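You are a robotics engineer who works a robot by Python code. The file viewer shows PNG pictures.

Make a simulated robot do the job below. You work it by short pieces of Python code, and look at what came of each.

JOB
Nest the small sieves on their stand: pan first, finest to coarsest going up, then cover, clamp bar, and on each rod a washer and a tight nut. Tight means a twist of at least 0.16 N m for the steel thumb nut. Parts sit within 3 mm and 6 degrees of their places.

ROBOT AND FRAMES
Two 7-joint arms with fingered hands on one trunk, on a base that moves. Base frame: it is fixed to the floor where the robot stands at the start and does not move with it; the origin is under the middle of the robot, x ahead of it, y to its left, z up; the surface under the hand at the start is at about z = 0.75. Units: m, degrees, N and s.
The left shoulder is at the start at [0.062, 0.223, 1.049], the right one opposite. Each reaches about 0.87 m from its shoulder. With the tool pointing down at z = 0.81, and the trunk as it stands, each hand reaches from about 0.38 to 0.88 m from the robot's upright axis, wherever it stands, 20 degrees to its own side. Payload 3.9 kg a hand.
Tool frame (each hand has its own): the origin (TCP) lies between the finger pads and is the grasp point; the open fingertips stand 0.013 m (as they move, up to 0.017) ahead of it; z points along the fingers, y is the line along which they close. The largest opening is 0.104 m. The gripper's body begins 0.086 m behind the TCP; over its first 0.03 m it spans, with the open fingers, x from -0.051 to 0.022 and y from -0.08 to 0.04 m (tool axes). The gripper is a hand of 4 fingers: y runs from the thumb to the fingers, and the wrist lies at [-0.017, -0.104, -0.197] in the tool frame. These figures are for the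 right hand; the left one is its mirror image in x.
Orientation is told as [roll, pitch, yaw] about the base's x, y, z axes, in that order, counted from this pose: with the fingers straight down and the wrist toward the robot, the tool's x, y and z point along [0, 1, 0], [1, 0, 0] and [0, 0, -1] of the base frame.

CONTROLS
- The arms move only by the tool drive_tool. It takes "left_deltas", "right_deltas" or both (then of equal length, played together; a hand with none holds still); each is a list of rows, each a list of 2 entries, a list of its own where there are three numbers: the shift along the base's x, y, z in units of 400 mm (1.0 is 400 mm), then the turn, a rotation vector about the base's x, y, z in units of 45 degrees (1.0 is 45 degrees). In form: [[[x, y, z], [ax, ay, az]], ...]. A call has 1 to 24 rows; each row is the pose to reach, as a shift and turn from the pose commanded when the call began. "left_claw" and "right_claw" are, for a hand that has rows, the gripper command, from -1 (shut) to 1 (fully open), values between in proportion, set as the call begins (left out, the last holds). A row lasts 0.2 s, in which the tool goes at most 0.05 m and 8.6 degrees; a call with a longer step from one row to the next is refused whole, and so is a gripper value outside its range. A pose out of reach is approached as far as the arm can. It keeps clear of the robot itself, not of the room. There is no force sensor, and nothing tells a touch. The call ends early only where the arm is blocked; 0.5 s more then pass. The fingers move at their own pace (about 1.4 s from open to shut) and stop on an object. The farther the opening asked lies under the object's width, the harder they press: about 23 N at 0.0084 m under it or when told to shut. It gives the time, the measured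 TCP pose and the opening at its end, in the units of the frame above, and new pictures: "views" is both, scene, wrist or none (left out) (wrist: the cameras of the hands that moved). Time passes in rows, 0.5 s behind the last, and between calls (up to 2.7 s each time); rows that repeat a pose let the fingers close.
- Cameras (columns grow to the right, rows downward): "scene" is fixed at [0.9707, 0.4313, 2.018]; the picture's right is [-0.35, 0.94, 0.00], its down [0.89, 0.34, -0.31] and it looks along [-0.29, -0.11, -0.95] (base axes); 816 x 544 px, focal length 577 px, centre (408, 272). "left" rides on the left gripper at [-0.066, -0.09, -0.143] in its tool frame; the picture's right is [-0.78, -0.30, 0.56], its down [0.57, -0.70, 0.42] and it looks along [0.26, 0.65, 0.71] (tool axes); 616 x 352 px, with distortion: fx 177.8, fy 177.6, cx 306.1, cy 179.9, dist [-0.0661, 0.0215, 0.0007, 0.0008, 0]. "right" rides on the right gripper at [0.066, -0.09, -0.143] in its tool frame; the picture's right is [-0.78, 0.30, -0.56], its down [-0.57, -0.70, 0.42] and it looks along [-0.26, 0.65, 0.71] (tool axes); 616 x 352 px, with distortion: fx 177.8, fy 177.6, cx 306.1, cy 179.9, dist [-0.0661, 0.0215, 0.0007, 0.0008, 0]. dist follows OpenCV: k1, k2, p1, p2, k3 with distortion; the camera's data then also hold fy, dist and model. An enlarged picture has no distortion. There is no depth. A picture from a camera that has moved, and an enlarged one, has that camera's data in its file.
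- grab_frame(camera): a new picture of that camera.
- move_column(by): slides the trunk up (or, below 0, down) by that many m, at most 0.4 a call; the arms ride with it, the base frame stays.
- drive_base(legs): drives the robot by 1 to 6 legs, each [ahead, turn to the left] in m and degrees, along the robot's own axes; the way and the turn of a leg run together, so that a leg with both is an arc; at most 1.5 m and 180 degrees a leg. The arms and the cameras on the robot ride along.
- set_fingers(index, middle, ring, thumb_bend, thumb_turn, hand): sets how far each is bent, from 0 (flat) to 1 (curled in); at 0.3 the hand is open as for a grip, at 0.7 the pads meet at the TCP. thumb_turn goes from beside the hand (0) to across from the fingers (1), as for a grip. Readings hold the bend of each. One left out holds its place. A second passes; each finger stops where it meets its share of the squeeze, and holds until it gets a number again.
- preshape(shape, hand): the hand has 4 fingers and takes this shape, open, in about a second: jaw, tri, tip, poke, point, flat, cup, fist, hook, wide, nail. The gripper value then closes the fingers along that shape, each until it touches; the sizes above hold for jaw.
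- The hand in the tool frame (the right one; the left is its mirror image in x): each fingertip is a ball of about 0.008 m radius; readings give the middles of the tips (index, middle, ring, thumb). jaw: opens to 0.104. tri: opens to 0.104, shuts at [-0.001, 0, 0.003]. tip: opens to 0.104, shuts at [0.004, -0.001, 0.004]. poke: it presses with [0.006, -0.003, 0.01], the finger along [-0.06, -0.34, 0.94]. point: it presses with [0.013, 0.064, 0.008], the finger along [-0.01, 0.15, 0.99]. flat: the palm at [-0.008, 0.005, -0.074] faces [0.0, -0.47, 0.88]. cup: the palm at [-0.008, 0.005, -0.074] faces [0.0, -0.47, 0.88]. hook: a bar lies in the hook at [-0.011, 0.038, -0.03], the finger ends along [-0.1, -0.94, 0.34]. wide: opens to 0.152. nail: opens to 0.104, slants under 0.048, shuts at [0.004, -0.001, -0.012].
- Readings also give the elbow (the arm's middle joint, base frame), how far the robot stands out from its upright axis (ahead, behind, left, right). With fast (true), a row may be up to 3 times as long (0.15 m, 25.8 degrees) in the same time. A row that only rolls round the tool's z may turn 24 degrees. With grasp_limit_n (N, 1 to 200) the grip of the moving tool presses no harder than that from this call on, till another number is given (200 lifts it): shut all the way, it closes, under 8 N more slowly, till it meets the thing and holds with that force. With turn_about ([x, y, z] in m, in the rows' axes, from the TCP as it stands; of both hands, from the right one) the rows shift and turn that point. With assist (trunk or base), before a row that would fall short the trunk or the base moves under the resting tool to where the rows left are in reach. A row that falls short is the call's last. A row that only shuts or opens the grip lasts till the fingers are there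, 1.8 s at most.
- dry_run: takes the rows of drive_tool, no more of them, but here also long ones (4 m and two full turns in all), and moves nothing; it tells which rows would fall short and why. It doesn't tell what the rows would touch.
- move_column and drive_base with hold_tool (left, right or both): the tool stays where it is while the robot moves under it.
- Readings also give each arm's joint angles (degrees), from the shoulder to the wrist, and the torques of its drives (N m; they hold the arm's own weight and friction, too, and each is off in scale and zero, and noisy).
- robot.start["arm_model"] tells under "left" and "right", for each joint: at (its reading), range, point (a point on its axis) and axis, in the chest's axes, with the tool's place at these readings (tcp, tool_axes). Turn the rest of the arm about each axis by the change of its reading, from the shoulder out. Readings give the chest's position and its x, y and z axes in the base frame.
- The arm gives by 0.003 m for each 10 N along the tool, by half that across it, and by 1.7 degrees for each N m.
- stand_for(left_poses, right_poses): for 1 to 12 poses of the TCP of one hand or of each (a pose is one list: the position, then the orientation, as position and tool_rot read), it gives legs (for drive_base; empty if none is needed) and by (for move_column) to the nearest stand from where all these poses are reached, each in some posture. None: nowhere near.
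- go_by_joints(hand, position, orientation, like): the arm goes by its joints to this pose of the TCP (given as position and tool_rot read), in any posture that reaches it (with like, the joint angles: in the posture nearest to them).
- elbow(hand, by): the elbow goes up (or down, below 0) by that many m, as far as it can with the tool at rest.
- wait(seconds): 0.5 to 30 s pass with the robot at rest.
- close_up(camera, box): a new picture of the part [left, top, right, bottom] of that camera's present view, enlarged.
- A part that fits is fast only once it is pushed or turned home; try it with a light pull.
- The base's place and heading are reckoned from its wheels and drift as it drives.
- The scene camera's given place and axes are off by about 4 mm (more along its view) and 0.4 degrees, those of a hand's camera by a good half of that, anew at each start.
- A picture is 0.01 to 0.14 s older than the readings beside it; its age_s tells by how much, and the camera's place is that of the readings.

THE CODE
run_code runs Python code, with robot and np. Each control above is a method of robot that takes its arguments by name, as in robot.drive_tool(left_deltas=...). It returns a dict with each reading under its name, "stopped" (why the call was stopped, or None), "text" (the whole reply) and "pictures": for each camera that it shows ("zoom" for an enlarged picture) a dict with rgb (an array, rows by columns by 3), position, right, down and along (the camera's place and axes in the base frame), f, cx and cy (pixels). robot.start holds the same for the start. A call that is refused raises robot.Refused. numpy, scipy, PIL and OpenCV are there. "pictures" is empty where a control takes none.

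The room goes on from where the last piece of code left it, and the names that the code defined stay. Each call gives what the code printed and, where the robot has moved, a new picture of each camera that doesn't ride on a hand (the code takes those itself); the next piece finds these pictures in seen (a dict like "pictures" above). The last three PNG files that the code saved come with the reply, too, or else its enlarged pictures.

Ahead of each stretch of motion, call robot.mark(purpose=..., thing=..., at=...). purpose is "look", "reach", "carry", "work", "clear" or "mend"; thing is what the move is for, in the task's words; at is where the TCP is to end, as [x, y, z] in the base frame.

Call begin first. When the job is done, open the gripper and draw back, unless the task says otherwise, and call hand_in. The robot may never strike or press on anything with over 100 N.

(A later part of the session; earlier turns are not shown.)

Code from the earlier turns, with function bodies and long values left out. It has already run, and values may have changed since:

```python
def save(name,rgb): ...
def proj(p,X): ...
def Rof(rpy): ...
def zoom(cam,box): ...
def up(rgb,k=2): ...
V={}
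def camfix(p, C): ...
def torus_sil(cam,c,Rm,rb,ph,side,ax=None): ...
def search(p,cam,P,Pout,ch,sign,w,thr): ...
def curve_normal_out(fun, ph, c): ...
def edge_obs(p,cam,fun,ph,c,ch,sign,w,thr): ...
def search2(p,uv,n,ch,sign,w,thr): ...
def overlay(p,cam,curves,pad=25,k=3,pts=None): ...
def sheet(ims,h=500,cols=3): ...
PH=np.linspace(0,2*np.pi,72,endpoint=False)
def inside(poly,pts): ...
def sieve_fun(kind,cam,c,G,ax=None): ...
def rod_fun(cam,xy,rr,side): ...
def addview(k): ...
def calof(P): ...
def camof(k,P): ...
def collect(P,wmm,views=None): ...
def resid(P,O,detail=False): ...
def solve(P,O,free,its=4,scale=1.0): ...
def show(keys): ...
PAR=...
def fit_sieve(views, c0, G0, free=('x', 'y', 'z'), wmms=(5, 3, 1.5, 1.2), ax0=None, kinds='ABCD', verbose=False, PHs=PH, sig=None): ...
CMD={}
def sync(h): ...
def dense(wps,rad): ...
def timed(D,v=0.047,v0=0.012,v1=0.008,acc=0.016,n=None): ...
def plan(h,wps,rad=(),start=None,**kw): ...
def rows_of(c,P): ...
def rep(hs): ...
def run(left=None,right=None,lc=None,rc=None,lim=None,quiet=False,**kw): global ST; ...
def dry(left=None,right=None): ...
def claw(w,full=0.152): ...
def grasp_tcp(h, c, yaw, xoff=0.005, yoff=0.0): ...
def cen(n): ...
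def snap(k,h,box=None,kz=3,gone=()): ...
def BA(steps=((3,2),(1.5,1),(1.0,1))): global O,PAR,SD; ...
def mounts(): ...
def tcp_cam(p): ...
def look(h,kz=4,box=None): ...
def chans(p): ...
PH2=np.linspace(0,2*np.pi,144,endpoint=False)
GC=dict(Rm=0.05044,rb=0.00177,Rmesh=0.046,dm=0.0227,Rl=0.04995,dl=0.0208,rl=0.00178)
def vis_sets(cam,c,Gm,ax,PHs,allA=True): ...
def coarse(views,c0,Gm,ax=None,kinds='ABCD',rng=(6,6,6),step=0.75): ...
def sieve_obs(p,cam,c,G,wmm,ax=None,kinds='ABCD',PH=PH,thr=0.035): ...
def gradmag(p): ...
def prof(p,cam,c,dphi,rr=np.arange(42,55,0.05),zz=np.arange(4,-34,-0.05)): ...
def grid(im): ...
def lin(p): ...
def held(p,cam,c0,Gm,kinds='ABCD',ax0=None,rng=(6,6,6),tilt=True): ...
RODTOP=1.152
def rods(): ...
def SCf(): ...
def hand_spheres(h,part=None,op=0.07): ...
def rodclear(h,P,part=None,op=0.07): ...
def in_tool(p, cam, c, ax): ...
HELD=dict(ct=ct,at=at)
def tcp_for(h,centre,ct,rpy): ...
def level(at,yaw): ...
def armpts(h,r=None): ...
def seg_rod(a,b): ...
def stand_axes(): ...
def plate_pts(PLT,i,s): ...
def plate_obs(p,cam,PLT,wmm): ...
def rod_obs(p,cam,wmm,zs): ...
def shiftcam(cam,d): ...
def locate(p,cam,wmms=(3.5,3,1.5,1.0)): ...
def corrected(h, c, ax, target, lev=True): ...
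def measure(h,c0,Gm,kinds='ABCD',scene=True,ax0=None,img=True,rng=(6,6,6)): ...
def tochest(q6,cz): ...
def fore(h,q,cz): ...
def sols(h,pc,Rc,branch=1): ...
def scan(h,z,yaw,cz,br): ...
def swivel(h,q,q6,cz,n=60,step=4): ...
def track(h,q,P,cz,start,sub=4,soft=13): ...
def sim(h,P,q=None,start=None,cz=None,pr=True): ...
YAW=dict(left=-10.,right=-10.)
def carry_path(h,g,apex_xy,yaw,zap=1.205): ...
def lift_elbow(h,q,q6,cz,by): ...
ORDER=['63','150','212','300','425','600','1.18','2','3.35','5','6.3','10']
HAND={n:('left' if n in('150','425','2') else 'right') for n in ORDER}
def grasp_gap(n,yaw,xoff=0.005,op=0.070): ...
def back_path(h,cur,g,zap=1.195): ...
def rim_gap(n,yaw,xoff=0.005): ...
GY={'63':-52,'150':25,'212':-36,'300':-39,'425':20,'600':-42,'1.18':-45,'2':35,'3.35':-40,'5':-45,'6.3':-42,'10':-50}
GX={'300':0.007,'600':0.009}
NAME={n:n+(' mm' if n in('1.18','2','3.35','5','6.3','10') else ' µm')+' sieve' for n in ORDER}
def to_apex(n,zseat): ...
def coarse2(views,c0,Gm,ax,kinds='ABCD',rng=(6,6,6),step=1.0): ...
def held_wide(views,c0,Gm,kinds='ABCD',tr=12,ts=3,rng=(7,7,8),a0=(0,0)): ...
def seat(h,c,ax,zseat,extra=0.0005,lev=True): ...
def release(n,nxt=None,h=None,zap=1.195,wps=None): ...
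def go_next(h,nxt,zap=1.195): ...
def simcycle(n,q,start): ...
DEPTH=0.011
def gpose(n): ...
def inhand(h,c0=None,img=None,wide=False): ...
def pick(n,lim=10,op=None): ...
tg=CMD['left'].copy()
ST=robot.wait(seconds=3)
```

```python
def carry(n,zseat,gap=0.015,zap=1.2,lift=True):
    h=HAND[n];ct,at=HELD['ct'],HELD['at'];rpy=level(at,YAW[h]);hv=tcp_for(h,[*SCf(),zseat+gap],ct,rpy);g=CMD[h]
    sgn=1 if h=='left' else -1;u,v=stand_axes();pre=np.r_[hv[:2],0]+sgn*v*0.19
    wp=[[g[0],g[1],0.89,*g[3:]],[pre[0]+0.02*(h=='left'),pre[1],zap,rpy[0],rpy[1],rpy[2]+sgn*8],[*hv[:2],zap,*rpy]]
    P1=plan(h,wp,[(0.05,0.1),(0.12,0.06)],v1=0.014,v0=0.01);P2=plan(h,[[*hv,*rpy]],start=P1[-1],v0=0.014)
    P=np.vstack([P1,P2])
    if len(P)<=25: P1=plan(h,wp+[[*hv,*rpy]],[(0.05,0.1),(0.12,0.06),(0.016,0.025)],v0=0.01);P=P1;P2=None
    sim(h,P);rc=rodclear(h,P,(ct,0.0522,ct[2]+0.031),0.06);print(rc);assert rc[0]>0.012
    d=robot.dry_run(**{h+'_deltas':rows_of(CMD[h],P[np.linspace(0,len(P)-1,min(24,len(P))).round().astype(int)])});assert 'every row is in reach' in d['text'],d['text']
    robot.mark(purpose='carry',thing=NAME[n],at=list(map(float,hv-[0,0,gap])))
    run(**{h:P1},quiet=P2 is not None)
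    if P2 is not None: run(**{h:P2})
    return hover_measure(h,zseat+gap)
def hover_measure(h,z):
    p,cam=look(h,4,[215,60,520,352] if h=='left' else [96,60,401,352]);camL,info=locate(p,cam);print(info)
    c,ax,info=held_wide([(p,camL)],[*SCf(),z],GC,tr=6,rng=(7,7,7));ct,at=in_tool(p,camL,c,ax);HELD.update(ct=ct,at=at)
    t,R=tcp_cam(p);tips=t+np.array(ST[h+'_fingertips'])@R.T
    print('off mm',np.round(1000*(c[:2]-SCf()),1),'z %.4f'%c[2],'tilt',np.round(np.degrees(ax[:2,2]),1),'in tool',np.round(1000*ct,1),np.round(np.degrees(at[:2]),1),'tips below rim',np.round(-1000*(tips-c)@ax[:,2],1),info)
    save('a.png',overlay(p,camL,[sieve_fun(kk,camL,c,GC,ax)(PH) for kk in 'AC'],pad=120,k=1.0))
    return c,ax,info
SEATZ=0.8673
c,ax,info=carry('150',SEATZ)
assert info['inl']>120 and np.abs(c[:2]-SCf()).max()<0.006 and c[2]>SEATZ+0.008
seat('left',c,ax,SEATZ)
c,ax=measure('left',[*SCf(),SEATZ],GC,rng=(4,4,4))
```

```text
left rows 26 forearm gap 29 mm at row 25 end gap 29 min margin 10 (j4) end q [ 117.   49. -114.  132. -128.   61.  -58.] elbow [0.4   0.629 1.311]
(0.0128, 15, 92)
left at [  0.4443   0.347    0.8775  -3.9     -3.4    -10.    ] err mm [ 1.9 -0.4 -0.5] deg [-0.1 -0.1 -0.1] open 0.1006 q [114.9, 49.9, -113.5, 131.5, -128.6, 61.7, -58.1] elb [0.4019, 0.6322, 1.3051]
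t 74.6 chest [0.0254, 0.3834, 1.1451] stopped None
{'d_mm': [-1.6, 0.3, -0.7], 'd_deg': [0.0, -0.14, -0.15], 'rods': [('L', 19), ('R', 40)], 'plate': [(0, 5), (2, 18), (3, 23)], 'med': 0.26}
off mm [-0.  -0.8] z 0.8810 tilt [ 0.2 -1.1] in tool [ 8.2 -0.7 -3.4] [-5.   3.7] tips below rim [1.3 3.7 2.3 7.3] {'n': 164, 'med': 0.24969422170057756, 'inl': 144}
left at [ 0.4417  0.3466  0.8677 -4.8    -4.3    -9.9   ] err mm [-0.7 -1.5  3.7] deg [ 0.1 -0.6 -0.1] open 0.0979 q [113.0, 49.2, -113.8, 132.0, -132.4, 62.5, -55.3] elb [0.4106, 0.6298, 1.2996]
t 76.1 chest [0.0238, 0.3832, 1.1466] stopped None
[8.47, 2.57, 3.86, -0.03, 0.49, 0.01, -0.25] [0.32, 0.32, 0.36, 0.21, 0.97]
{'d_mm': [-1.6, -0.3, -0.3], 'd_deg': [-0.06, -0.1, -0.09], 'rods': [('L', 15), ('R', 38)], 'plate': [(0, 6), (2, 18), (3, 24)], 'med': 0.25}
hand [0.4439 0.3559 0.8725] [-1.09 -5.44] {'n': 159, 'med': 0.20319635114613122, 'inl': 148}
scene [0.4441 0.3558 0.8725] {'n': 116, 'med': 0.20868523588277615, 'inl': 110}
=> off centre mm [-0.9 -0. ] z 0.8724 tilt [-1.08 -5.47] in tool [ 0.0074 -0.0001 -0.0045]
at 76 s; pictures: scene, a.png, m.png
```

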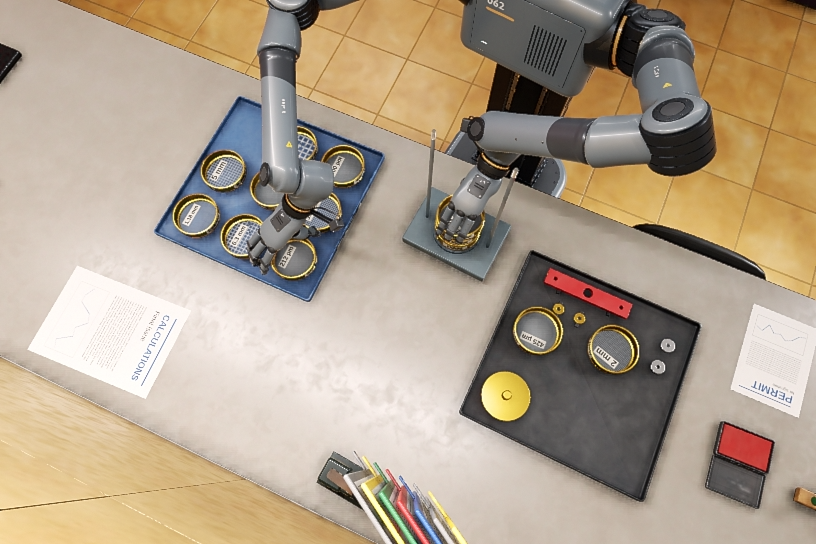

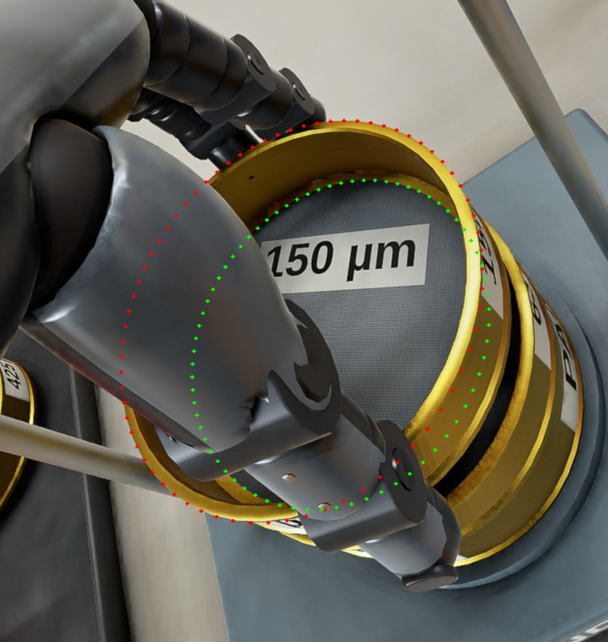

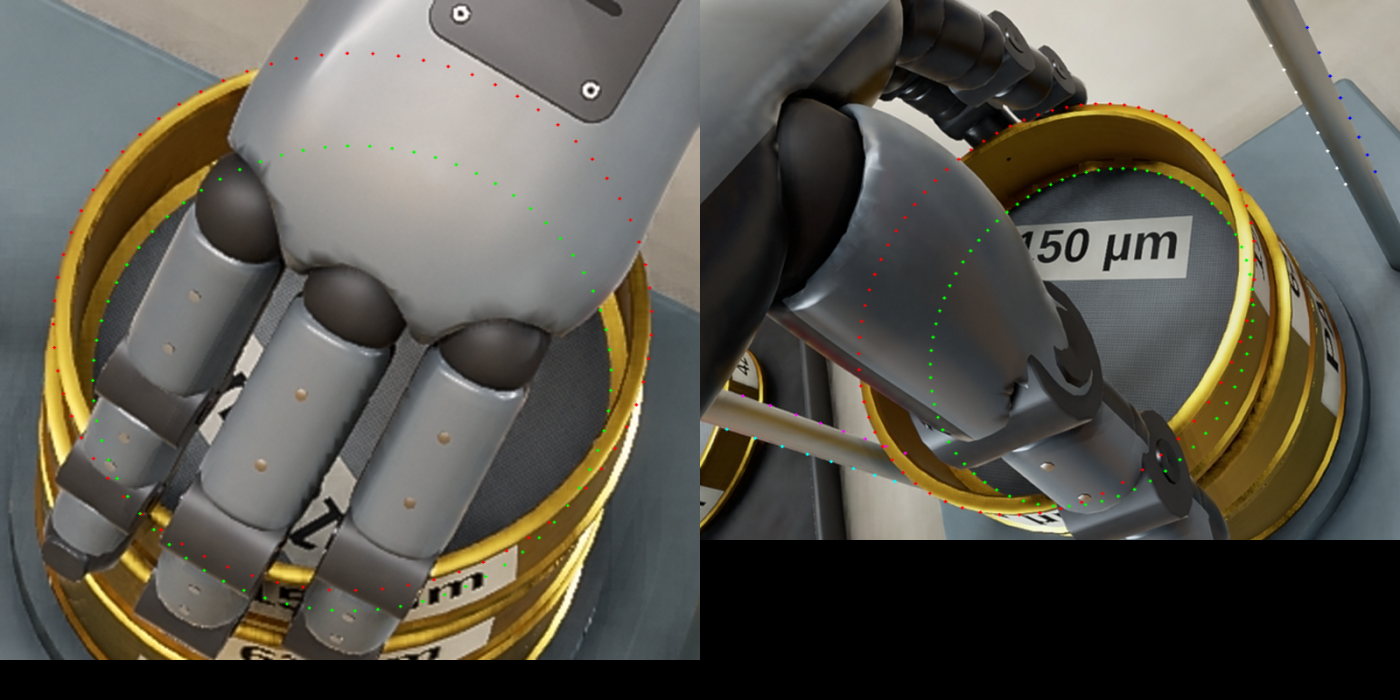

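```python
robot.mark(purpose='mend',thing=NAME['150'],at=[0.443,0.3455,0.863])
c0=CMD['left'].copy();a=c0.copy();a[2]+=0.003;b=a.copy();b[1]-=0.0028;b[0]+=0.0003
run(left=[a,b]);print(ST['left_joint torques'])
c,ax,info=hover_measure('left',0.871)
```

```text
left at [  0.443    0.3473   0.8685  -4.9     -4.1    -10.    ] err mm [0.3 2.  1.5] deg [-0.  -0.4 -0.2] open 0.0979 q [113.1, 49.0, -113.6, 131.7, -131.8, 62.4, -55.7] elb [0.4053, 0.6309, 1.2972]
t 77.0 chest [0.0236, 0.3839, 1.1463] stopped None
[10.74, 3.68, 6.05, -0.76, -0.33, 0.32, -0.04]
{'d_mm': [-1.0, -0.4, 0.0], 'd_deg': [0.02, -0.08, -0.17], 'rods': [('L', 15), ('R', 38)], 'plate': [(0, 6), (2, 18), (3, 23)], 'med': 0.25}
off mm [-0.3 -1.2] z 0.8722 tilt [-1.1 -4.9] in tool [ 7.7  0.4 -4.4] [-9.8  3.7] tips below rim [0.6 5.1 5.9 7.7] {'n': 153, 'med': 0.19061101925703533, 'inl': 141}
at 77 s; pictures: scene, a.png
```

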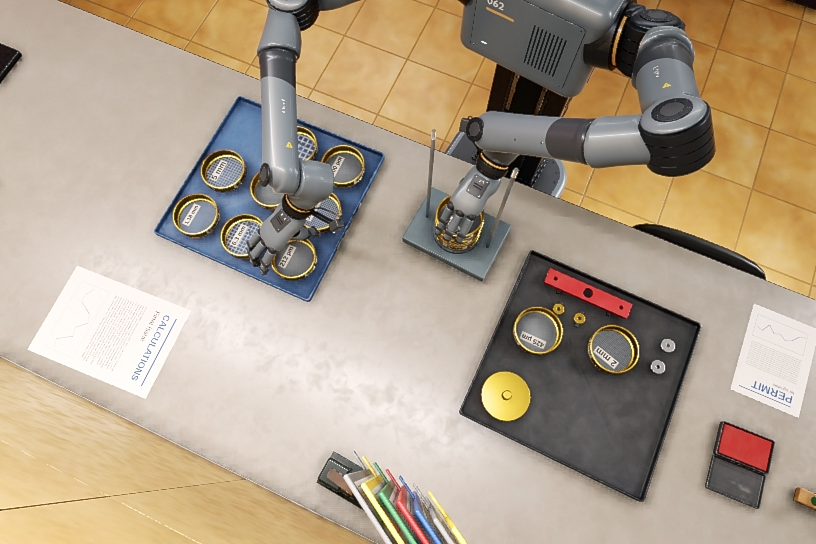

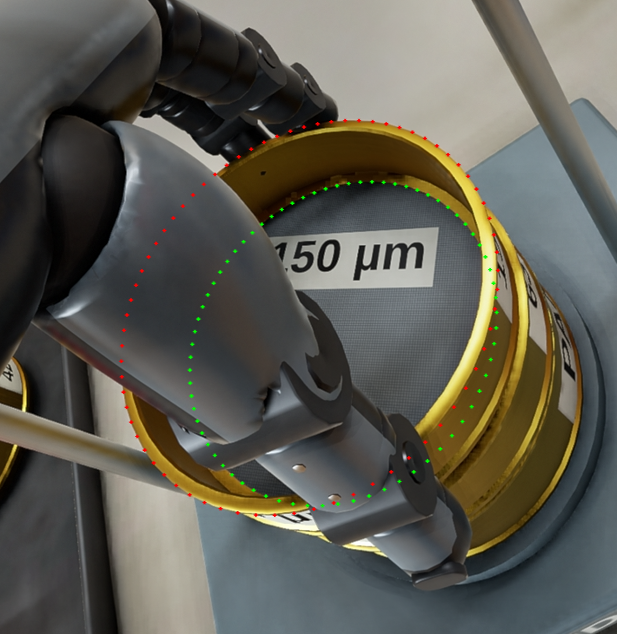

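```python
LOW=SCf()+[-0.0008,-0.0007]
a=CMD['left'].copy();a[1]-=0.0016;a[0]-=0.0006
b=corrected('left',c,ax,[*LOW,0.8678]);print(b-CMD['left'])
run(left=np.vstack([[a],np.linspace(a,b,5)[1:]]));print(ST['left_joint torques'])
c,ax,info=hover_measure('left',0.868)
```

```text
[-0.0005  0.0002 -0.0037 -5.074   0.2409  0.316 ]
left at [ 0.4434  0.3449  0.8637 -9.9    -3.7    -9.6   ] err mm [ 1.2 -0.7  0.4] deg [ 0.1 -0.3 -0.1] open 0.0987 q [111.5, 51.6, -114.7, 133.0, -136.8, 58.9, -51.7] elb [0.4078, 0.6424, 1.2932]
t 78.5 chest [0.0241, 0.3836, 1.1475] stopped None
[10.09, 2.64, 5.48, 0.27, 0.23, -0.13, -0.16]
{'d_mm': [-1.8, -0.1, 1.6], 'd_deg': [-0.03, 0.02, -0.1], 'rods': [('L', 16), ('R', 37)], 'plate': [(0, 5), (2, 20), (3, 22)], 'med': 0.24}
off mm [-0.2 -2.1] z 0.8677 tilt [0.1 0.1] in tool [ 7.8 -0.9 -5.8] [-9.7  3.8] tips below rim [2.  6.5 7.1 9.1] {'n': 157, 'med': 0.2506040123556174, 'inl': 143}
at 79 s; pictures: scene, a.png
```

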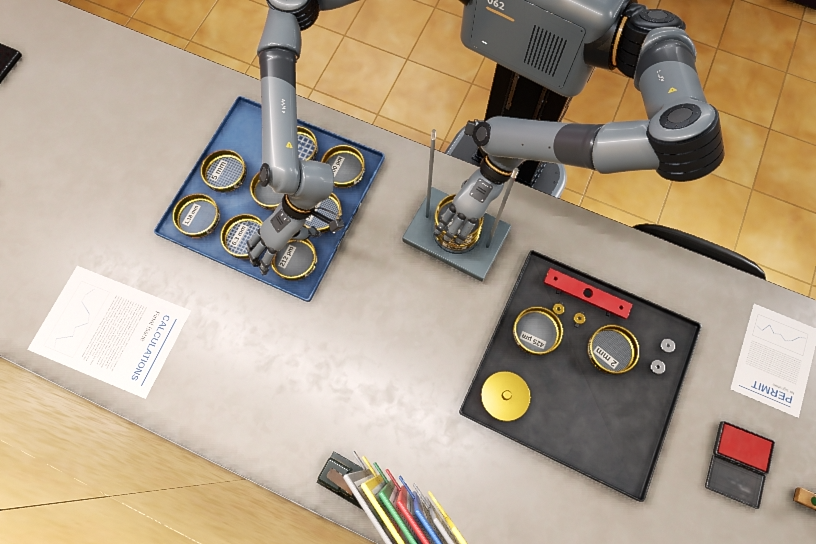

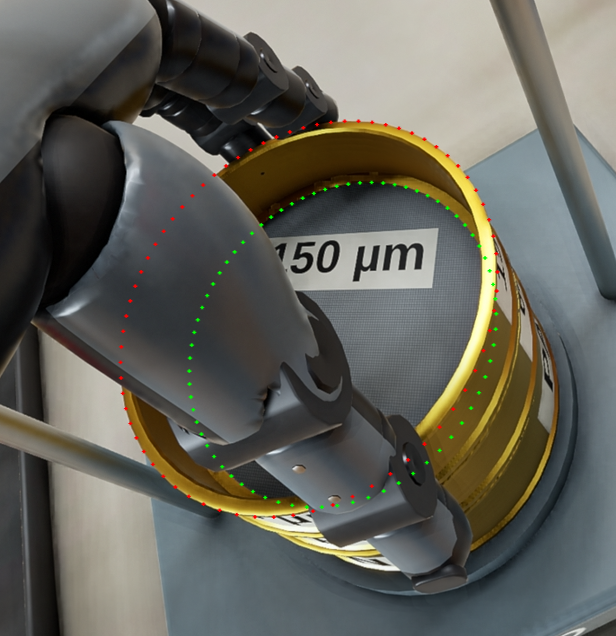

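```python
a=CMD['left'].copy();a[1]+=0.002
run(left=[a],quiet=True)
c,ax=release('150')
assert abs(c[2]-SEATZ)<0.0015 and np.abs(np.degrees(ax[:2,2])).max()<1.2
STACKXY={'150':c[:2]}
```

```text
{'d_mm': [-0.9, 0.5, 1.1], 'd_deg': [0.0, 0.03, -0.04], 'rods': [('L', 14), ('R', 37)], 'plate': [(0, 5), (2, 19), (3, 21)], 'med': 0.22}
hand [0.4435 0.3548 0.8677] [0.22 0.2 ] {'n': 157, 'med': 0.2356984132950147, 'inl': 142}
scene [0.4438 0.3549 0.8677] {'n': 108, 'med': 0.26090617099286084, 'inl': 95}
=> off centre mm [-1.1 -1.1] z 0.8676 tilt [0.08 0.12] in tool [ 0.0074  0.0001 -0.0074]
at 81 s; pictures: scene, m.png
```

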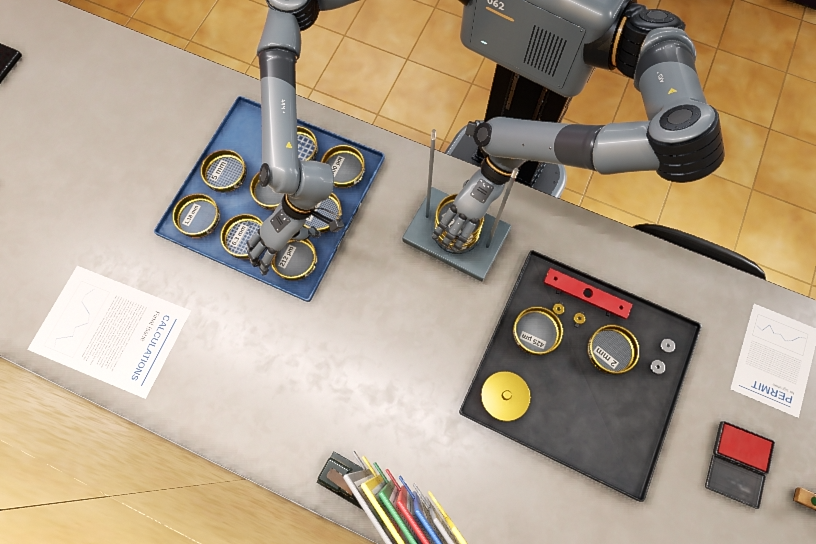

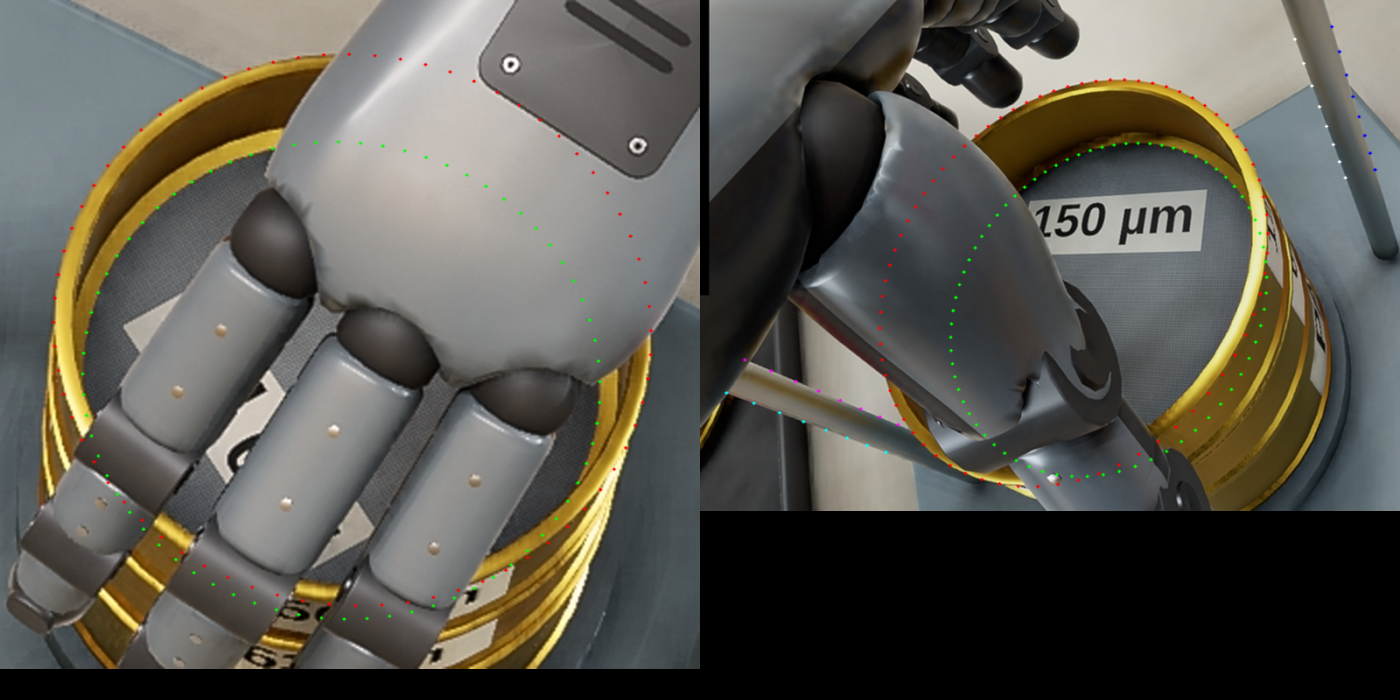

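```python
def go_next(h,nxt,zap=1.195,zh=0.83,claw_=None):
    cur=CMD[h].copy();g=gpose(nxt) if isinstance(nxt,str) else np.array(nxt[1]);sgn=1 if h=='left' else -1;u,v=stand_axes();pre=np.r_[cur[:2],0]+sgn*v*0.19
    zap=max(zap,cur[2]+0.05)
    wp=[[cur[0],cur[1],min(cur[2]+0.03,zap-0.035),*cur[3:]],[cur[0],cur[1],min(cur[2]+0.12,zap-0.03),0,cur[4],cur[5]],[cur[0],cur[1],zap,0,0,YAW[h]],[pre[0]+0.02*(h=='left'),pre[1],zap,0,0,YAW[h]+sgn*8],[g[0],g[1],zh+0.09,0,0,g[5]],[g[0],g[1],zh,0,0,g[5]]]
    P=plan(h,wp,[0.0,0.0,(0.03,0.03),(0.06,0.12),(0.12,0.07)],v=0.049,v1=0.012);Qs=sim(h,P);rc=rodclear(h,P);print(rc);assert rc[0]>0.008
    d=robot.dry_run(**{h+'_deltas':rows_of(CMD[h],P[np.linspace(0,len(P)-1,min(24,len(P))).round().astype(int)])});assert 'every row is in reach' in d['text'],d['text']
    robot.mark(purpose='reach',thing=NAME[nxt] if isinstance(nxt,str) else nxt[0],at=list(map(float,P[-1][:3])))
    run(**{h:P,h[0]+'c':claw_})
g=gpose('425');g[:2]-=0.025*np.array([np.cos(np.radians(g[5])),np.sin(np.radians(g[5]))])
go_next('left',(NAME['425'],g),zh=0.87)
RW=0.0502
def ppose(n,yaw,depth=0.004):
    return np.r_[cen(n)-RW*np.array([np.cos(np.radians(yaw)),np.sin(np.radians(yaw)),0])-[0,0,depth],0,0,yaw]
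def simpinch(n,yaw,ys,q,start):
    h=HAND[n];k=ORDER.index(n)+1;g_=ppose(n,yaw);hv=SCf()-RW*np.array([np.cos(np.radians(ys)),np.sin(np.radians(ys))])
    Pa=plan(h,[g_+[0,0,0.05,0,0,0],g_],[0.02],start=start);wp,rd=carry_path(h,g_,hv,ys,1.2);Pb=plan(h,wp,rd,start=g_);Pc=plan(h,[[*hv,0.815+0.024*k,0,0,ys]],start=Pb[-1])
    return sim(h,np.vstack([Pa,Pb,Pc]),q,start)
for ys in(-10,-25): simpinch('212',-36,ys,ST['right_joint angles'],CMD['right'])
for ys in(-10,10,20): simpinch('425',20,ys,ST['left_joint angles'],CMD['left'])
```

```text
left rows 19 forearm gap 32 mm at row 0 end gap 115 min margin 10 (j4) end q [ 110.   85. -126.  118. -123.   55.  -82.] elbow [0.323 0.789 1.277]
(0.0187, 1, 16)
left at [ 0.5802  0.5872  0.8676  0.      0.     20.    ] err mm [ 0.6  1.8 -2.4] deg [0. 0. 0.] open 0.1259 q [108.3, 85.4, -124.9, 117.9, -123.2, 55.6, -82.6] elb [0.3198, 0.7927, 1.2709]
t 85.0 chest [0.0245, 0.3835, 1.1459] stopped None
right rows 30 forearm gap 43 mm at row 29 end gap 43 min margin 12 (j6) end q [  97.   35.  -89.  124. -123.   85.  -67.] elbow [0.343 0.055 1.218]
right rows 30 forearm gap 43 mm at row 29 end gap 43 min margin 8 (j6) end q [ 112.   25.  -98.  115. -109.   82.  -50.] elbow [0.344 0.125 1.274]
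left rows 27 forearm gap 84 mm at row 26 end gap 84 min margin 5 (j4) end q [ 132.   53. -116.  138. -110.   59.  -63.] elbow [0.355 0.635 1.373]
left rows 27 forearm gap 65 mm at row 26 end gap 65 min margin 10 (j4) end q [ 131.   42. -112.  130.  -98.   70.  -48.] elbow [0.365 0.579 1.371]
left rows 27 forearm gap 52 mm at row 26 end gap 52 min margin 12 (j4) end q [ 130.   37. -111.  124.  -92.   74.  -43.] elbow [0.368 0.557 1.366]
at 85 s; pictures: scene
```

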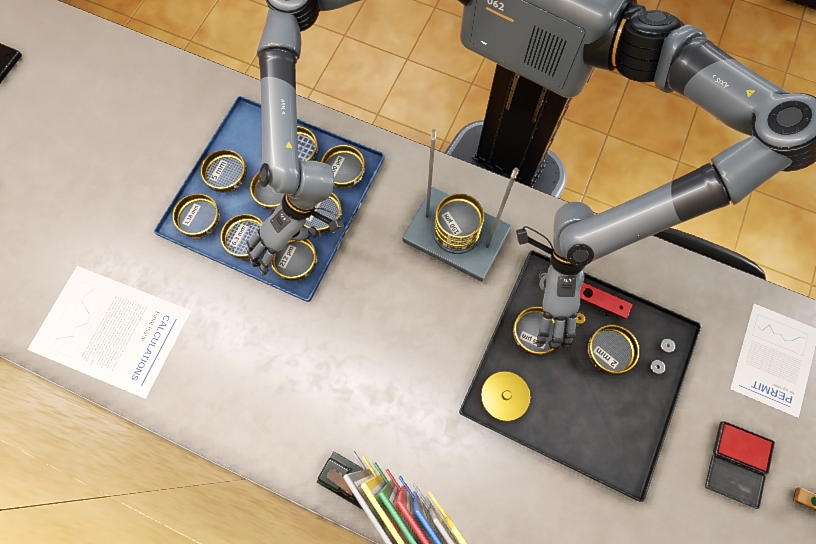

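```python
g=ppose('212',-45,0.003);g[:3]+=Rof(g[3:])@np.array([0.004,0,0])
robot.mark(purpose='reach',thing=NAME['212'],at=list(map(float,g[:3])))
hv=g.copy();hv[2]=0.815
run(right=plan('right',[hv],v=0.012,v0=0.008,v1=0.006),rc=claw(0.04));print(ST['right_fingertips'],ST['right_bend'])
p,cam=look('right',4);c,ax,info=held(p,cam,cen('212'),GC,rng=(4,4,4),tilt=False);t,R=tcp_cam(p);print(np.round(1000*(c-cen('212')),1),in_tool(p,cam,c,ax),info,np.round(1000*(t-CMD['right'][:3]),1))
tips=t+np.array(ST['right_fingertips'])@R.T
save('a.png',overlay(p,cam,[sieve_fun(kk,cam,c,GC,ax)(PH) for kk in 'AC']+[tips],pad=150,k=1.2))
save('b.png',up(zoom('scene',[235,185,355,285])['rgb'],1.5))
```

```text
right at [  0.6022   0.0649   0.8157   0.3      0.3    -45.    ] err mm [-2.3 -1.1  0.7] deg [0.3 0.3 0. ] open 0.0563 q [69.2, 58.1, -77.4, 88.3, -131.5, 72.0, -90.2] elb [0.2601, -0.0684, 1.1302]
t 86.4 chest [0.0244, 0.3836, 1.1459] stopped None
[[0.0096, 0.0315, 0.0044], [-0.0107, 0.0312, 0.004], [-0.0323, 0.0293, 0.0006], [-0.0002, -0.0412, 0.0031]] [0.52, 0.53, 0.53, 0.44, 0.99]
[ 0.7 -1.3 -1.2] (array([-0.002 ,  0.0512,  0.0325]), array([ 0.0029, -0.0022, -1.    ])) {'n': 178, 'med': 0.17704721707332283, 'inl': 177} [-1.4 -2.2 -1.4]
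at 87 s; pictures: scene, a.png, b.png
```

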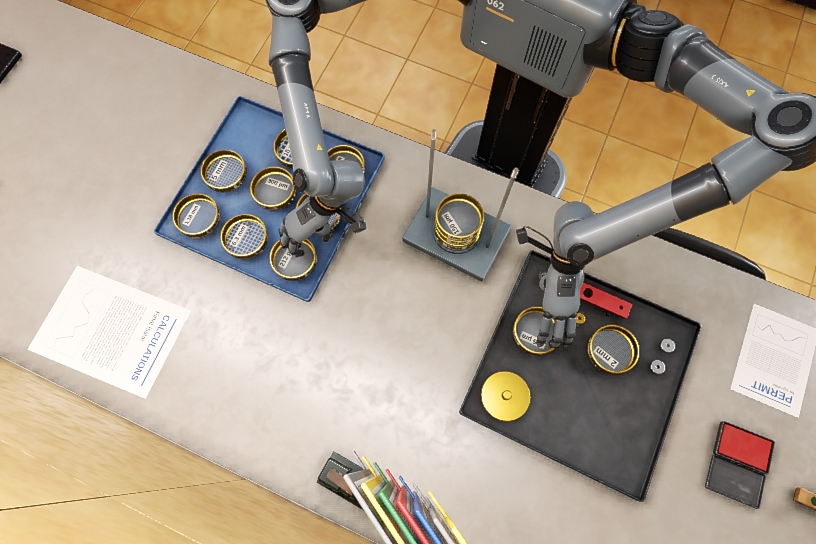

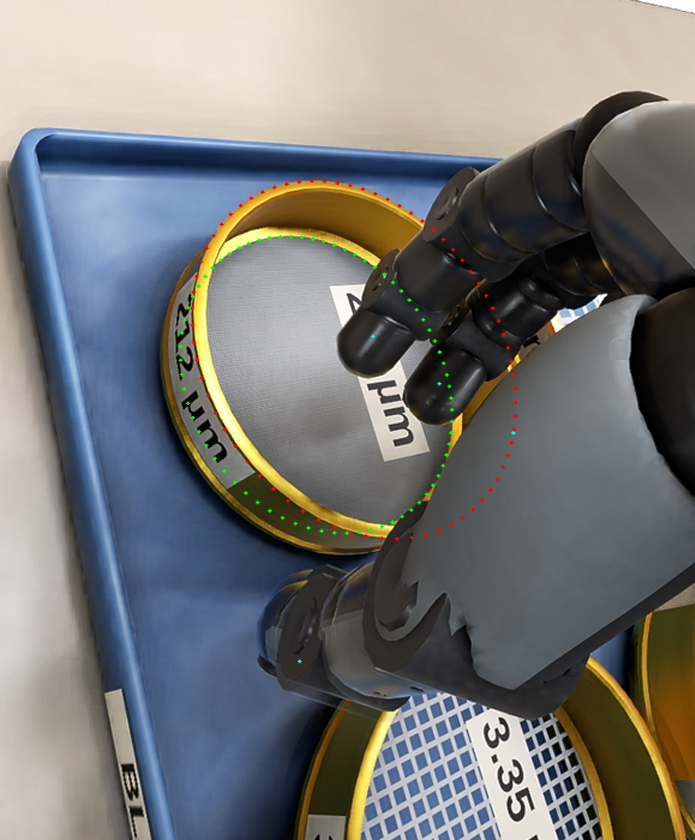

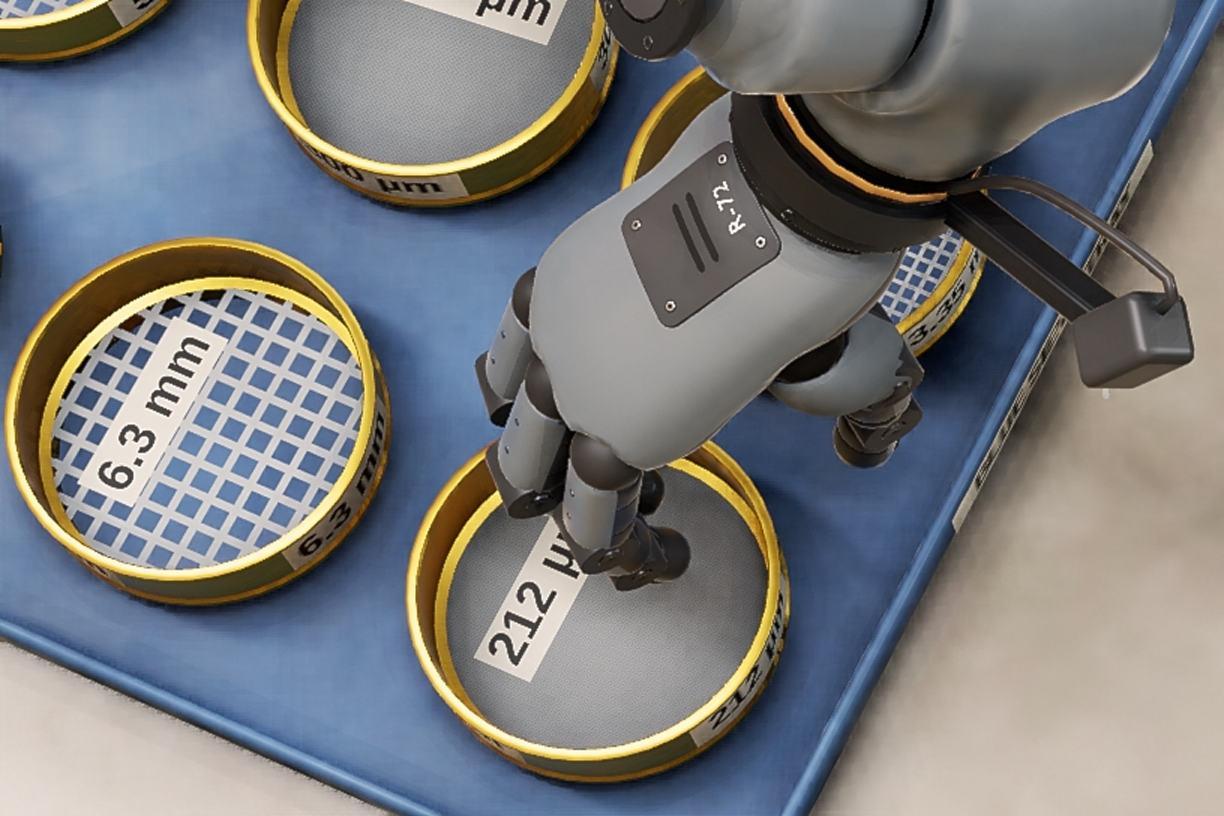

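```python
ct0=in_tool(p,cam,c,ax)[0]
g=CMD['right'].copy();g[:3]+=Rof(g[3:])@(ct0-np.array([-0.004,RW,-0.005]))
run(right=plan('right',[g],v=0.02,v1=0.006),quiet=True);print(ST['right_fingertips'],ST['right_opening'],ST['right_joint torques'])
run(right=[CMD['right']],rc=-1,lim=200);print(ST['right_fingertips'],ST['right_joint torques'])
def inhand(h,c0=None,img=None,wide=False,a0=(0,0),box=None):
    p,cam=look(h,4,box);t,R=tcp_cam(p);c0=t+R@HELD['ct'] if c0 is None else c0
    c,ax,info=held(p,cam,c0,GC)
    if wide or info['inl']<125: c,ax,info=held_wide([(p,cam)],c0,GC,tr=9,a0=a0)
    ct,at=in_tool(p,cam,c,ax);HELD.update(ct=ct,at=at)
    tips=t+np.array(ST[h+'_fingertips'])@R.T
    print('in tool mm',np.round(1000*ct,1),'tilt',np.round(np.degrees(at[:2]),1),'tips below rim',np.round(-1000*(tips-c)@ax[:,2],1),'bend',ST[h+'_bend'],info)
    if img: save(img,overlay(p,cam,[sieve_fun(kk,cam,c,GC,ax)(PH) for kk in 'AC'],pad=120,k=1.0))
    return c,ax
c,ax=inhand('right',cen('212'),'a.png');print(np.round(1000*(c-cen('212')),1))
```

```text
[[0.0094, 0.0276, 0.0044], [-0.0101, 0.0283, 0.0035], [-0.0321, 0.0277, 0.001], [0.0003, -0.0289, 0.0032]] 0.0402 [17.46, 8.38, 8.16, -0.31, -0.22, -0.1, 0.18]
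right at [  0.6037   0.0657   0.777    0.1      0.2    -45.    ] err mm [-2.9 -1.  -0.5] deg [0.1 0.2 0. ] open 0.0004 q [66.8, 54.6, -79.0, 84.4, -134.4, 69.1, -88.6] elb [0.2675, -0.0583, 1.1152]
t 90.2 chest [0.0244, 0.3836, 1.1459] stopped None
[[0.0069, 0.0072, 0.0035], [-0.0113, 0.0062, 0.0027], [-0.0315, 0.0137, -0.0002], [-0.0004, -0.0089, 0.0028]] [17.95, 8.02, 8.13, -0.87, -0.14, -0.1, 0.18]
in tool mm [-5.8 50.2 -5.6] tilt [0.2 0.1] tips below rim [9.1 8.3 5.5 8.4] bend [0.7, 0.71, 0.66, 0.69, 1.0] {'n': 138, 'med': 0.20689363372496664, 'inl': 138}
[-1.  -1.5 -2.2]
at 90 s; pictures: scene, a.png
```

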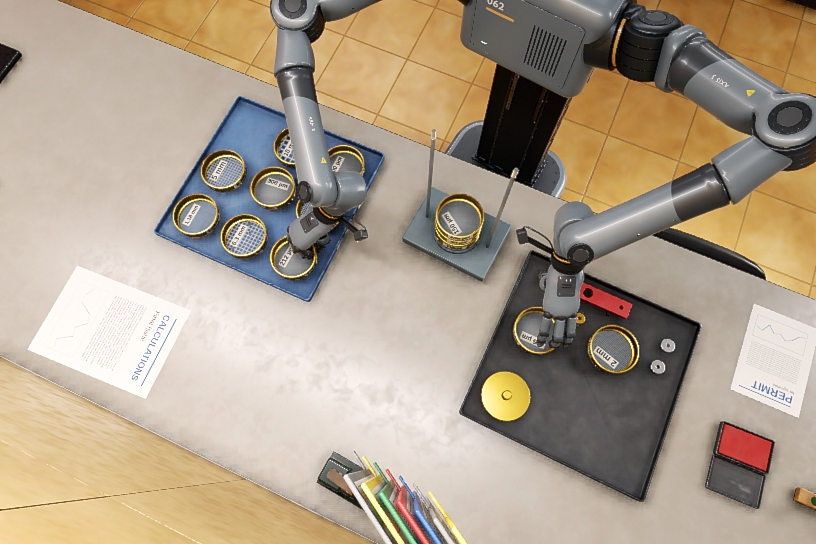

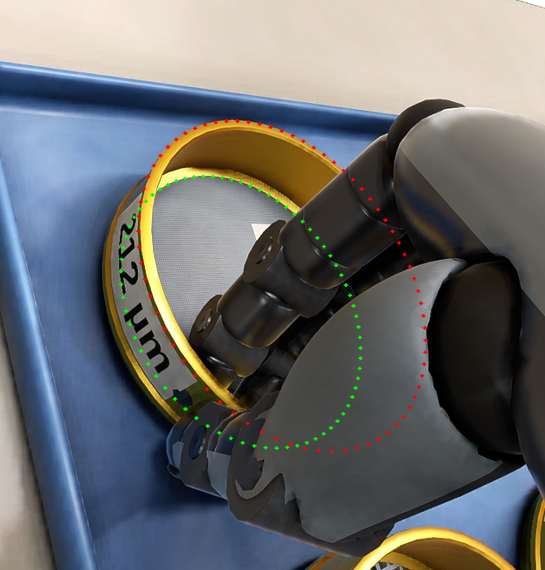

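```python
robot.mark(purpose='carry',thing=NAME['212'],at=[0.395,0.368,0.886])
tg=CMD['right'].copy();tg[2]+=0.035;run(right=plan('right',[tg],v0=0.005,acc=0.008,v1=0.012));print(ST['right_fingertips'],ST['right_joint torques'])
c,ax=inhand('right',img='a.png',wide=True,a0=(3,-3))
save('b.png',up(zoom('scene',[235,195,355,285])['rgb'],1.3))
```

```text
right at [  0.6071   0.0652   0.814    0.1      0.3    -45.    ] err mm [ 0.5 -1.5  1.5] deg [0.1 0.3 0. ] open 0.0 q [69.3, 57.3, -77.5, 87.1, -131.4, 71.7, -90.5] elb [0.2603, -0.0675, 1.1312]
t 91.2 chest [0.0244, 0.3835, 1.1459] stopped None
[[0.0066, 0.0066, 0.0045], [-0.0113, 0.0062, 0.0027], [-0.0314, 0.0126, -0.0002], [-0.0004, -0.0089, 0.0028]] [18.72, 7.67, 8.81, -1.44, -0.17, -0.08, 0.14]
in tool mm [-7.3 50.1  1.1] tilt [0.8 9.4] tips below rim [10.3  8.8  5.2 11.2] bend [0.69, 0.71, 0.66, 0.69, 1.0] {'n': 131, 'med': 0.2692329767031592, 'inl': 114}
at 91 s; pictures: scene, a.png, b.png
```

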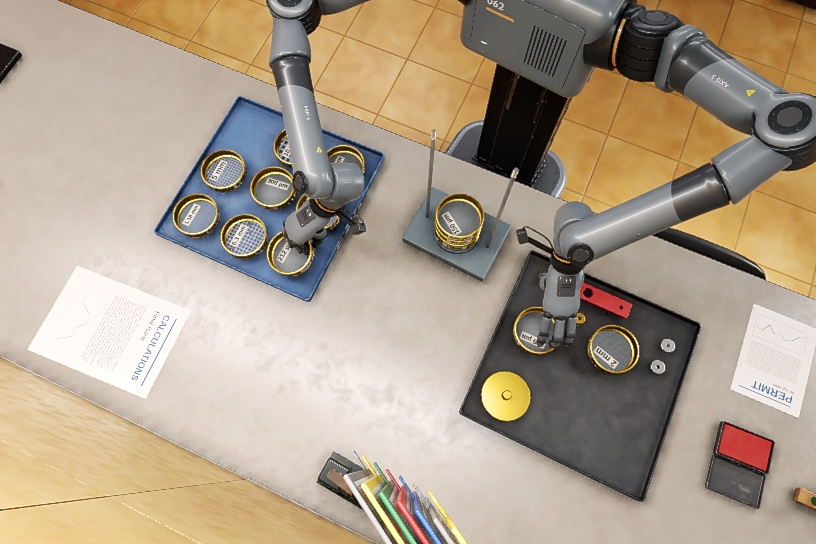

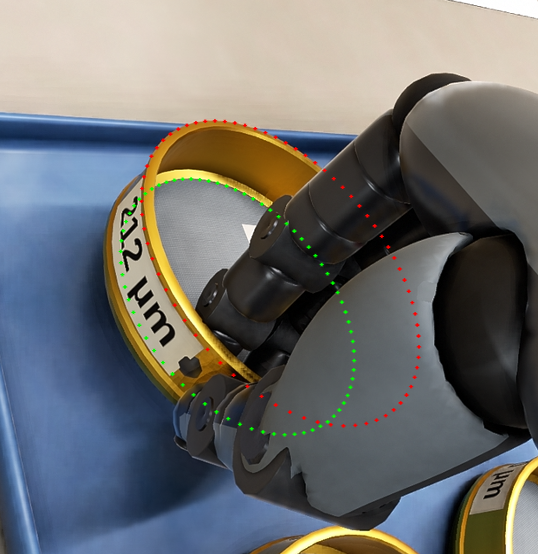

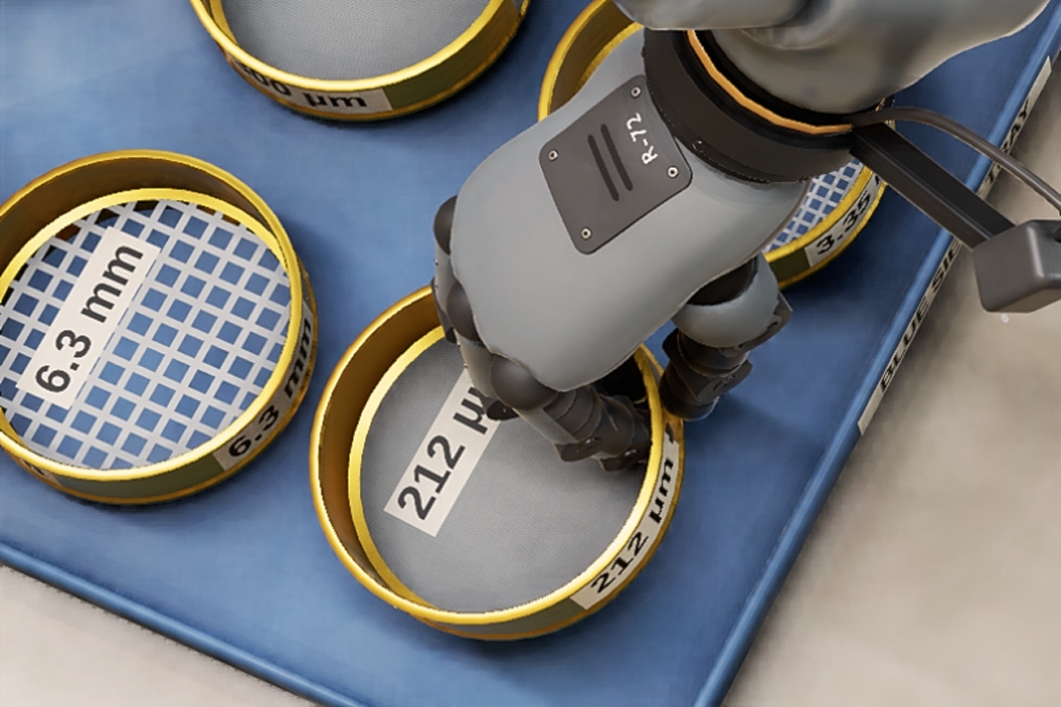

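```python
LOW=STACKXY['150']
def aim(): 
    d=SCf()-LOW;n=np.linalg.norm(d);return LOW+d*min(1,0.0004/max(n,1e-9))
def part_of(ct,at): return (ct,at)
def rodclear(h,P,part=None,op=0.07):
    S=hand_spheres(h,None,op)
    if part is not None:
        ct,at=part[:2];R_=part[2] if len(part)>2 else 0.0522;Hh=part[3] if len(part)>3 else 0.032
        e1=np.cross(at,[0,1.,0]);e1/=np.linalg.norm(e1);e2=np.cross(at,e1);ph=np.linspace(0,2*np.pi,48,endpoint=False)
        for dz in(0,Hh): S=np.vstack([S,np.c_[ct-at*dz+R_*(np.outer(np.cos(ph),e1)+np.outer(np.sin(ph),e2)),np.full(48,0.001)]])
    P=np.vstack([CMD[h],P]);Pd=np.vstack([np.linspace(P[i],P[i+1],5)[:-1] for i in range(len(P)-1)]+[P[-1:]]);best=(9,)
    for i,q in enumerate(Pd):
        X=q[:3]+S[:,:3]@Rof(q[3:]).T
        for rd in rods():
            d=np.sqrt(((X[:,:2]-rd)**2).sum(1)+np.clip(X[:,2]-RODTOP,0,None)**2)-S[:,3]-0.004;j=d.argmin()
            if d[j]<best[0]: best=(round(float(d[j]),4),i//4,int(j))
    return best
def check(h,P):
    d=robot.dry_run(**{h+'_deltas':rows_of(CMD[h],P[np.linspace(0,len(P)-1,min(24,len(P))).round().astype(int)])});assert 'every row is in reach' in d['text'],d['text']
def carry(n,zseat,gap=0.016,zap=1.2,go=True):
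    h=HAND[n];ct,at=HELD['ct'],HELD['at'];rpy=level(at,YAW[h]);hv=tcp_for(h,[*aim(),zseat+gap],ct,rpy);g=CMD[h]
    sgn=1 if h=='left' else -1;u,v=stand_axes();pre=np.r_[hv[:2],0]+sgn*v*0.19
    wp=[[g[0],g[1],0.89,*level(at,g[5])],[pre[0]+0.02,pre[1],zap,*level(at,YAW[h]+sgn*8)],[*hv[:2],zap,*rpy]]
    P1=plan(h,wp+[[*hv,*rpy]],[(0.05,0.1),(0.12,0.06),(0.012,0.02)],v0=0.008);P2=None;P=P1
    if len(P1)>24:
        P1=plan(h,wp,[(0.05,0.1),(0.12,0.06)],v1=0.014,v0=0.008);P2=plan(h,[[*hv,*rpy]],start=P1[-1],v0=0.014);P=np.vstack([P1,P2])
    Qs=sim(h,P);rc=rodclear(h,P,(ct,at),0.03);print(rc);assert rc[0]>0.012 and min(fore(h,q,ST['chest position'][2])[0] for q in Qs)>0.015
    check(h,P)
    if not go: return
    robot.mark(purpose='carry',thing=NAME[n],at=list(map(float,hv-[0,0,gap])))
    run(**{h:P1},quiet=P2 is not None)
    if P2 is not None: run(**{h:P2})
    return hover_measure(h,zseat+gap)
def hover_measure(h,z,scene=True):
    p,cam=look(h,4,[215,40,520,352] if h=='left' else [96,40,401,352]);camL,info=locate(p,cam);print(info)
    c,ax,info=held_wide([(p,camL)],[*SCf(),z],GC,tr=6,rng=(7,7,9));ims=[]
    if scene:
        cs0=camof('S0',PAR);u=(proj(cs0,c)[0]-[V['S0']['cx'],V['S0']['cy']])/V['S0']['f']*576.9+[408,272]
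        ps=zoom('scene',[u[0]-68,u[1]-45,u[0]+68,u[1]+45.6]);ps.update(cam='scene',frame=0);chans(ps);cs=camfix(ps,calof(PAR));psl=lin(ps)
        c1=c;c,ax,Q,i3=fit_sieve([(psl,cs),(lin(p),camL)],c,GC,('x','y','z','a','b'),wmms=(1.5,0.9,0.6),ax0=ax,PHs=PH2);print('joint-hand mm',np.round(1000*(c-c1),1),i3)
        ims.append(overlay(ps,cs,[sieve_fun(kk,cs,c,GC,ax)(PH) for kk in 'AC'],k=None))
    ct,at=in_tool(p,camL,c,ax);HELD.update(ct=ct,at=at)
    t,R=tcp_cam(p);tips=t+np.array(ST[h+'_fingertips'])@R.T
    print('off mm',np.round(1000*(c[:2]-SCf()),1),'z %.4f'%c[2],'tilt',np.round(np.degrees(ax[:2,2]),1),'in tool',np.round(1000*ct,1),np.round(np.degrees(at[:2]),1),'tips below rim',np.round(-1000*(tips-c)@ax[:,2],1),info)
    ims.append(overlay(p,camL,[sieve_fun(kk,camL,c,GC,ax)(PH) for kk in 'AC'],pad=100,k=None));save('a.png',sheet(ims,600,2))
    return c,ax,info
SEATZ=0.8916
c,ax,info=carry('212',SEATZ)
```

```text
right rows 22 forearm gap 60 mm at row 21 end gap 60 min margin 12 (j6) end q [ 100.   31.  -90.  127. -130.   92.  -59.] elbow [0.349 0.079 1.227]
(0.0104, 14, 93)
Traceback (most recent call last):
  File "code66", line 49, in <module>
    c,ax,info=carry('212',SEATZ)
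              ~~~~~^^^^^^^^^^^^^
  File "code66", line 28, in carry
    Qs=sim(h,P);rc=rodclear(h,P,(ct,at),0.03);print(rc);assert rc[0]>0.012 and min(fore(h,q,ST['chest position'][2])[0] for q in Qs)>0.015
                                                               ^^^^^^^^^^^^^^^^^^^^^^^^^^^^^^^^^^^^^^^^^^^^^^^^^^^^^^^^^^^^^^^^^^^^^^^^^^^
AssertionError
at 91 s; pictures: none, as the robot has not moved
```

```python
def carry(n,zseat,gap=0.016,zap=1.2,go=True):
    h=HAND[n];ct,at=HELD['ct'],HELD['at'];rpy=level(at,YAW[h]);hv=tcp_for(h,[*aim(),zseat+gap],ct,rpy);g=CMD[h]
    sgn=1 if h=='left' else -1;u,v=stand_axes();pre=np.r_[hv[:2],0]+sgn*v*0.19
    top=np.r_[hv[:2]+sgn*v[:2]*0.004,zap-0.004,rpy]
    wp=[[g[0],g[1],0.89,*level(at,g[5])],[pre[0]+0.02,pre[1],zap+0.004,*level(at,YAW[h]+sgn*8)],top]
    P1=plan(h,wp,[(0.05,0.1),(0.12,0.06)],v1=0.02,v0=0.008);P2=plan(h,[[*hv[:2],zap-0.03,*rpy],[*hv,*rpy]],[0.01],start=P1[-1],v0=0.02);P=np.vstack([P1,P2])
    Qs=sim(h,P);rc=rodclear(h,P,(ct,at),0.03);print(rc);assert rc[0]>0.012 and min(fore(h,q,ST['chest position'][2])[0] for q in Qs)>0.015
    check(h,P)
    if not go: return
    robot.mark(purpose='carry',thing=NAME[n],at=list(map(float,hv-[0,0,gap])))
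    if len(P)<=24: run(**{h:P})
    else: run(**{h:P1},quiet=True);run(**{h:P2})
    return hover_measure(h,zseat+gap)
c,ax,info=carry('212',SEATZ)
```

```text
right rows 23 forearm gap 60 mm at row 22 end gap 60 min margin 12 (j6) end q [ 100.   31.  -90.  127. -130.   92.  -59.] elbow [0.349 0.079 1.227]
(0.0124, 6, 20)
right at [ 0.3934  0.3694  0.899   0.7    -9.2    -9.8   ] err mm [-3.  -1.5 -1.6] deg [-0.1  0.2  0.3] open 0.0 q [100.8, 31.0, -90.7, 127.3, -129.2, 91.5, -58.5] elb [0.3506, 0.0839, 1.2332]
t 96.3 chest [0.0248, 0.384, 1.1479] stopped None
{'d_mm': [0.2, 1.5, -0.3], 'd_deg': [-0.03, 0.04, -0.21], 'rods': [('L', 43)], 'plate': [(0, 7), (2, 23), (3, 17)], 'med': 0.07}
joint-hand mm [-0.6  0.2  0.7] {'n': 165, 'med': 0.7381090022759063, 'inl': 115}
off mm [-10.1   0.8] z 0.9087 tilt [ 1.6 -2.1] in tool [-5.  43.6 -2.7] [-1.1 11.2] tips below rim [13.6 12.5  7.8 15.7] {'n': 115, 'med': 0.6484776076329756, 'inl': 90}
at 96 s; pictures: scene, a.png
```

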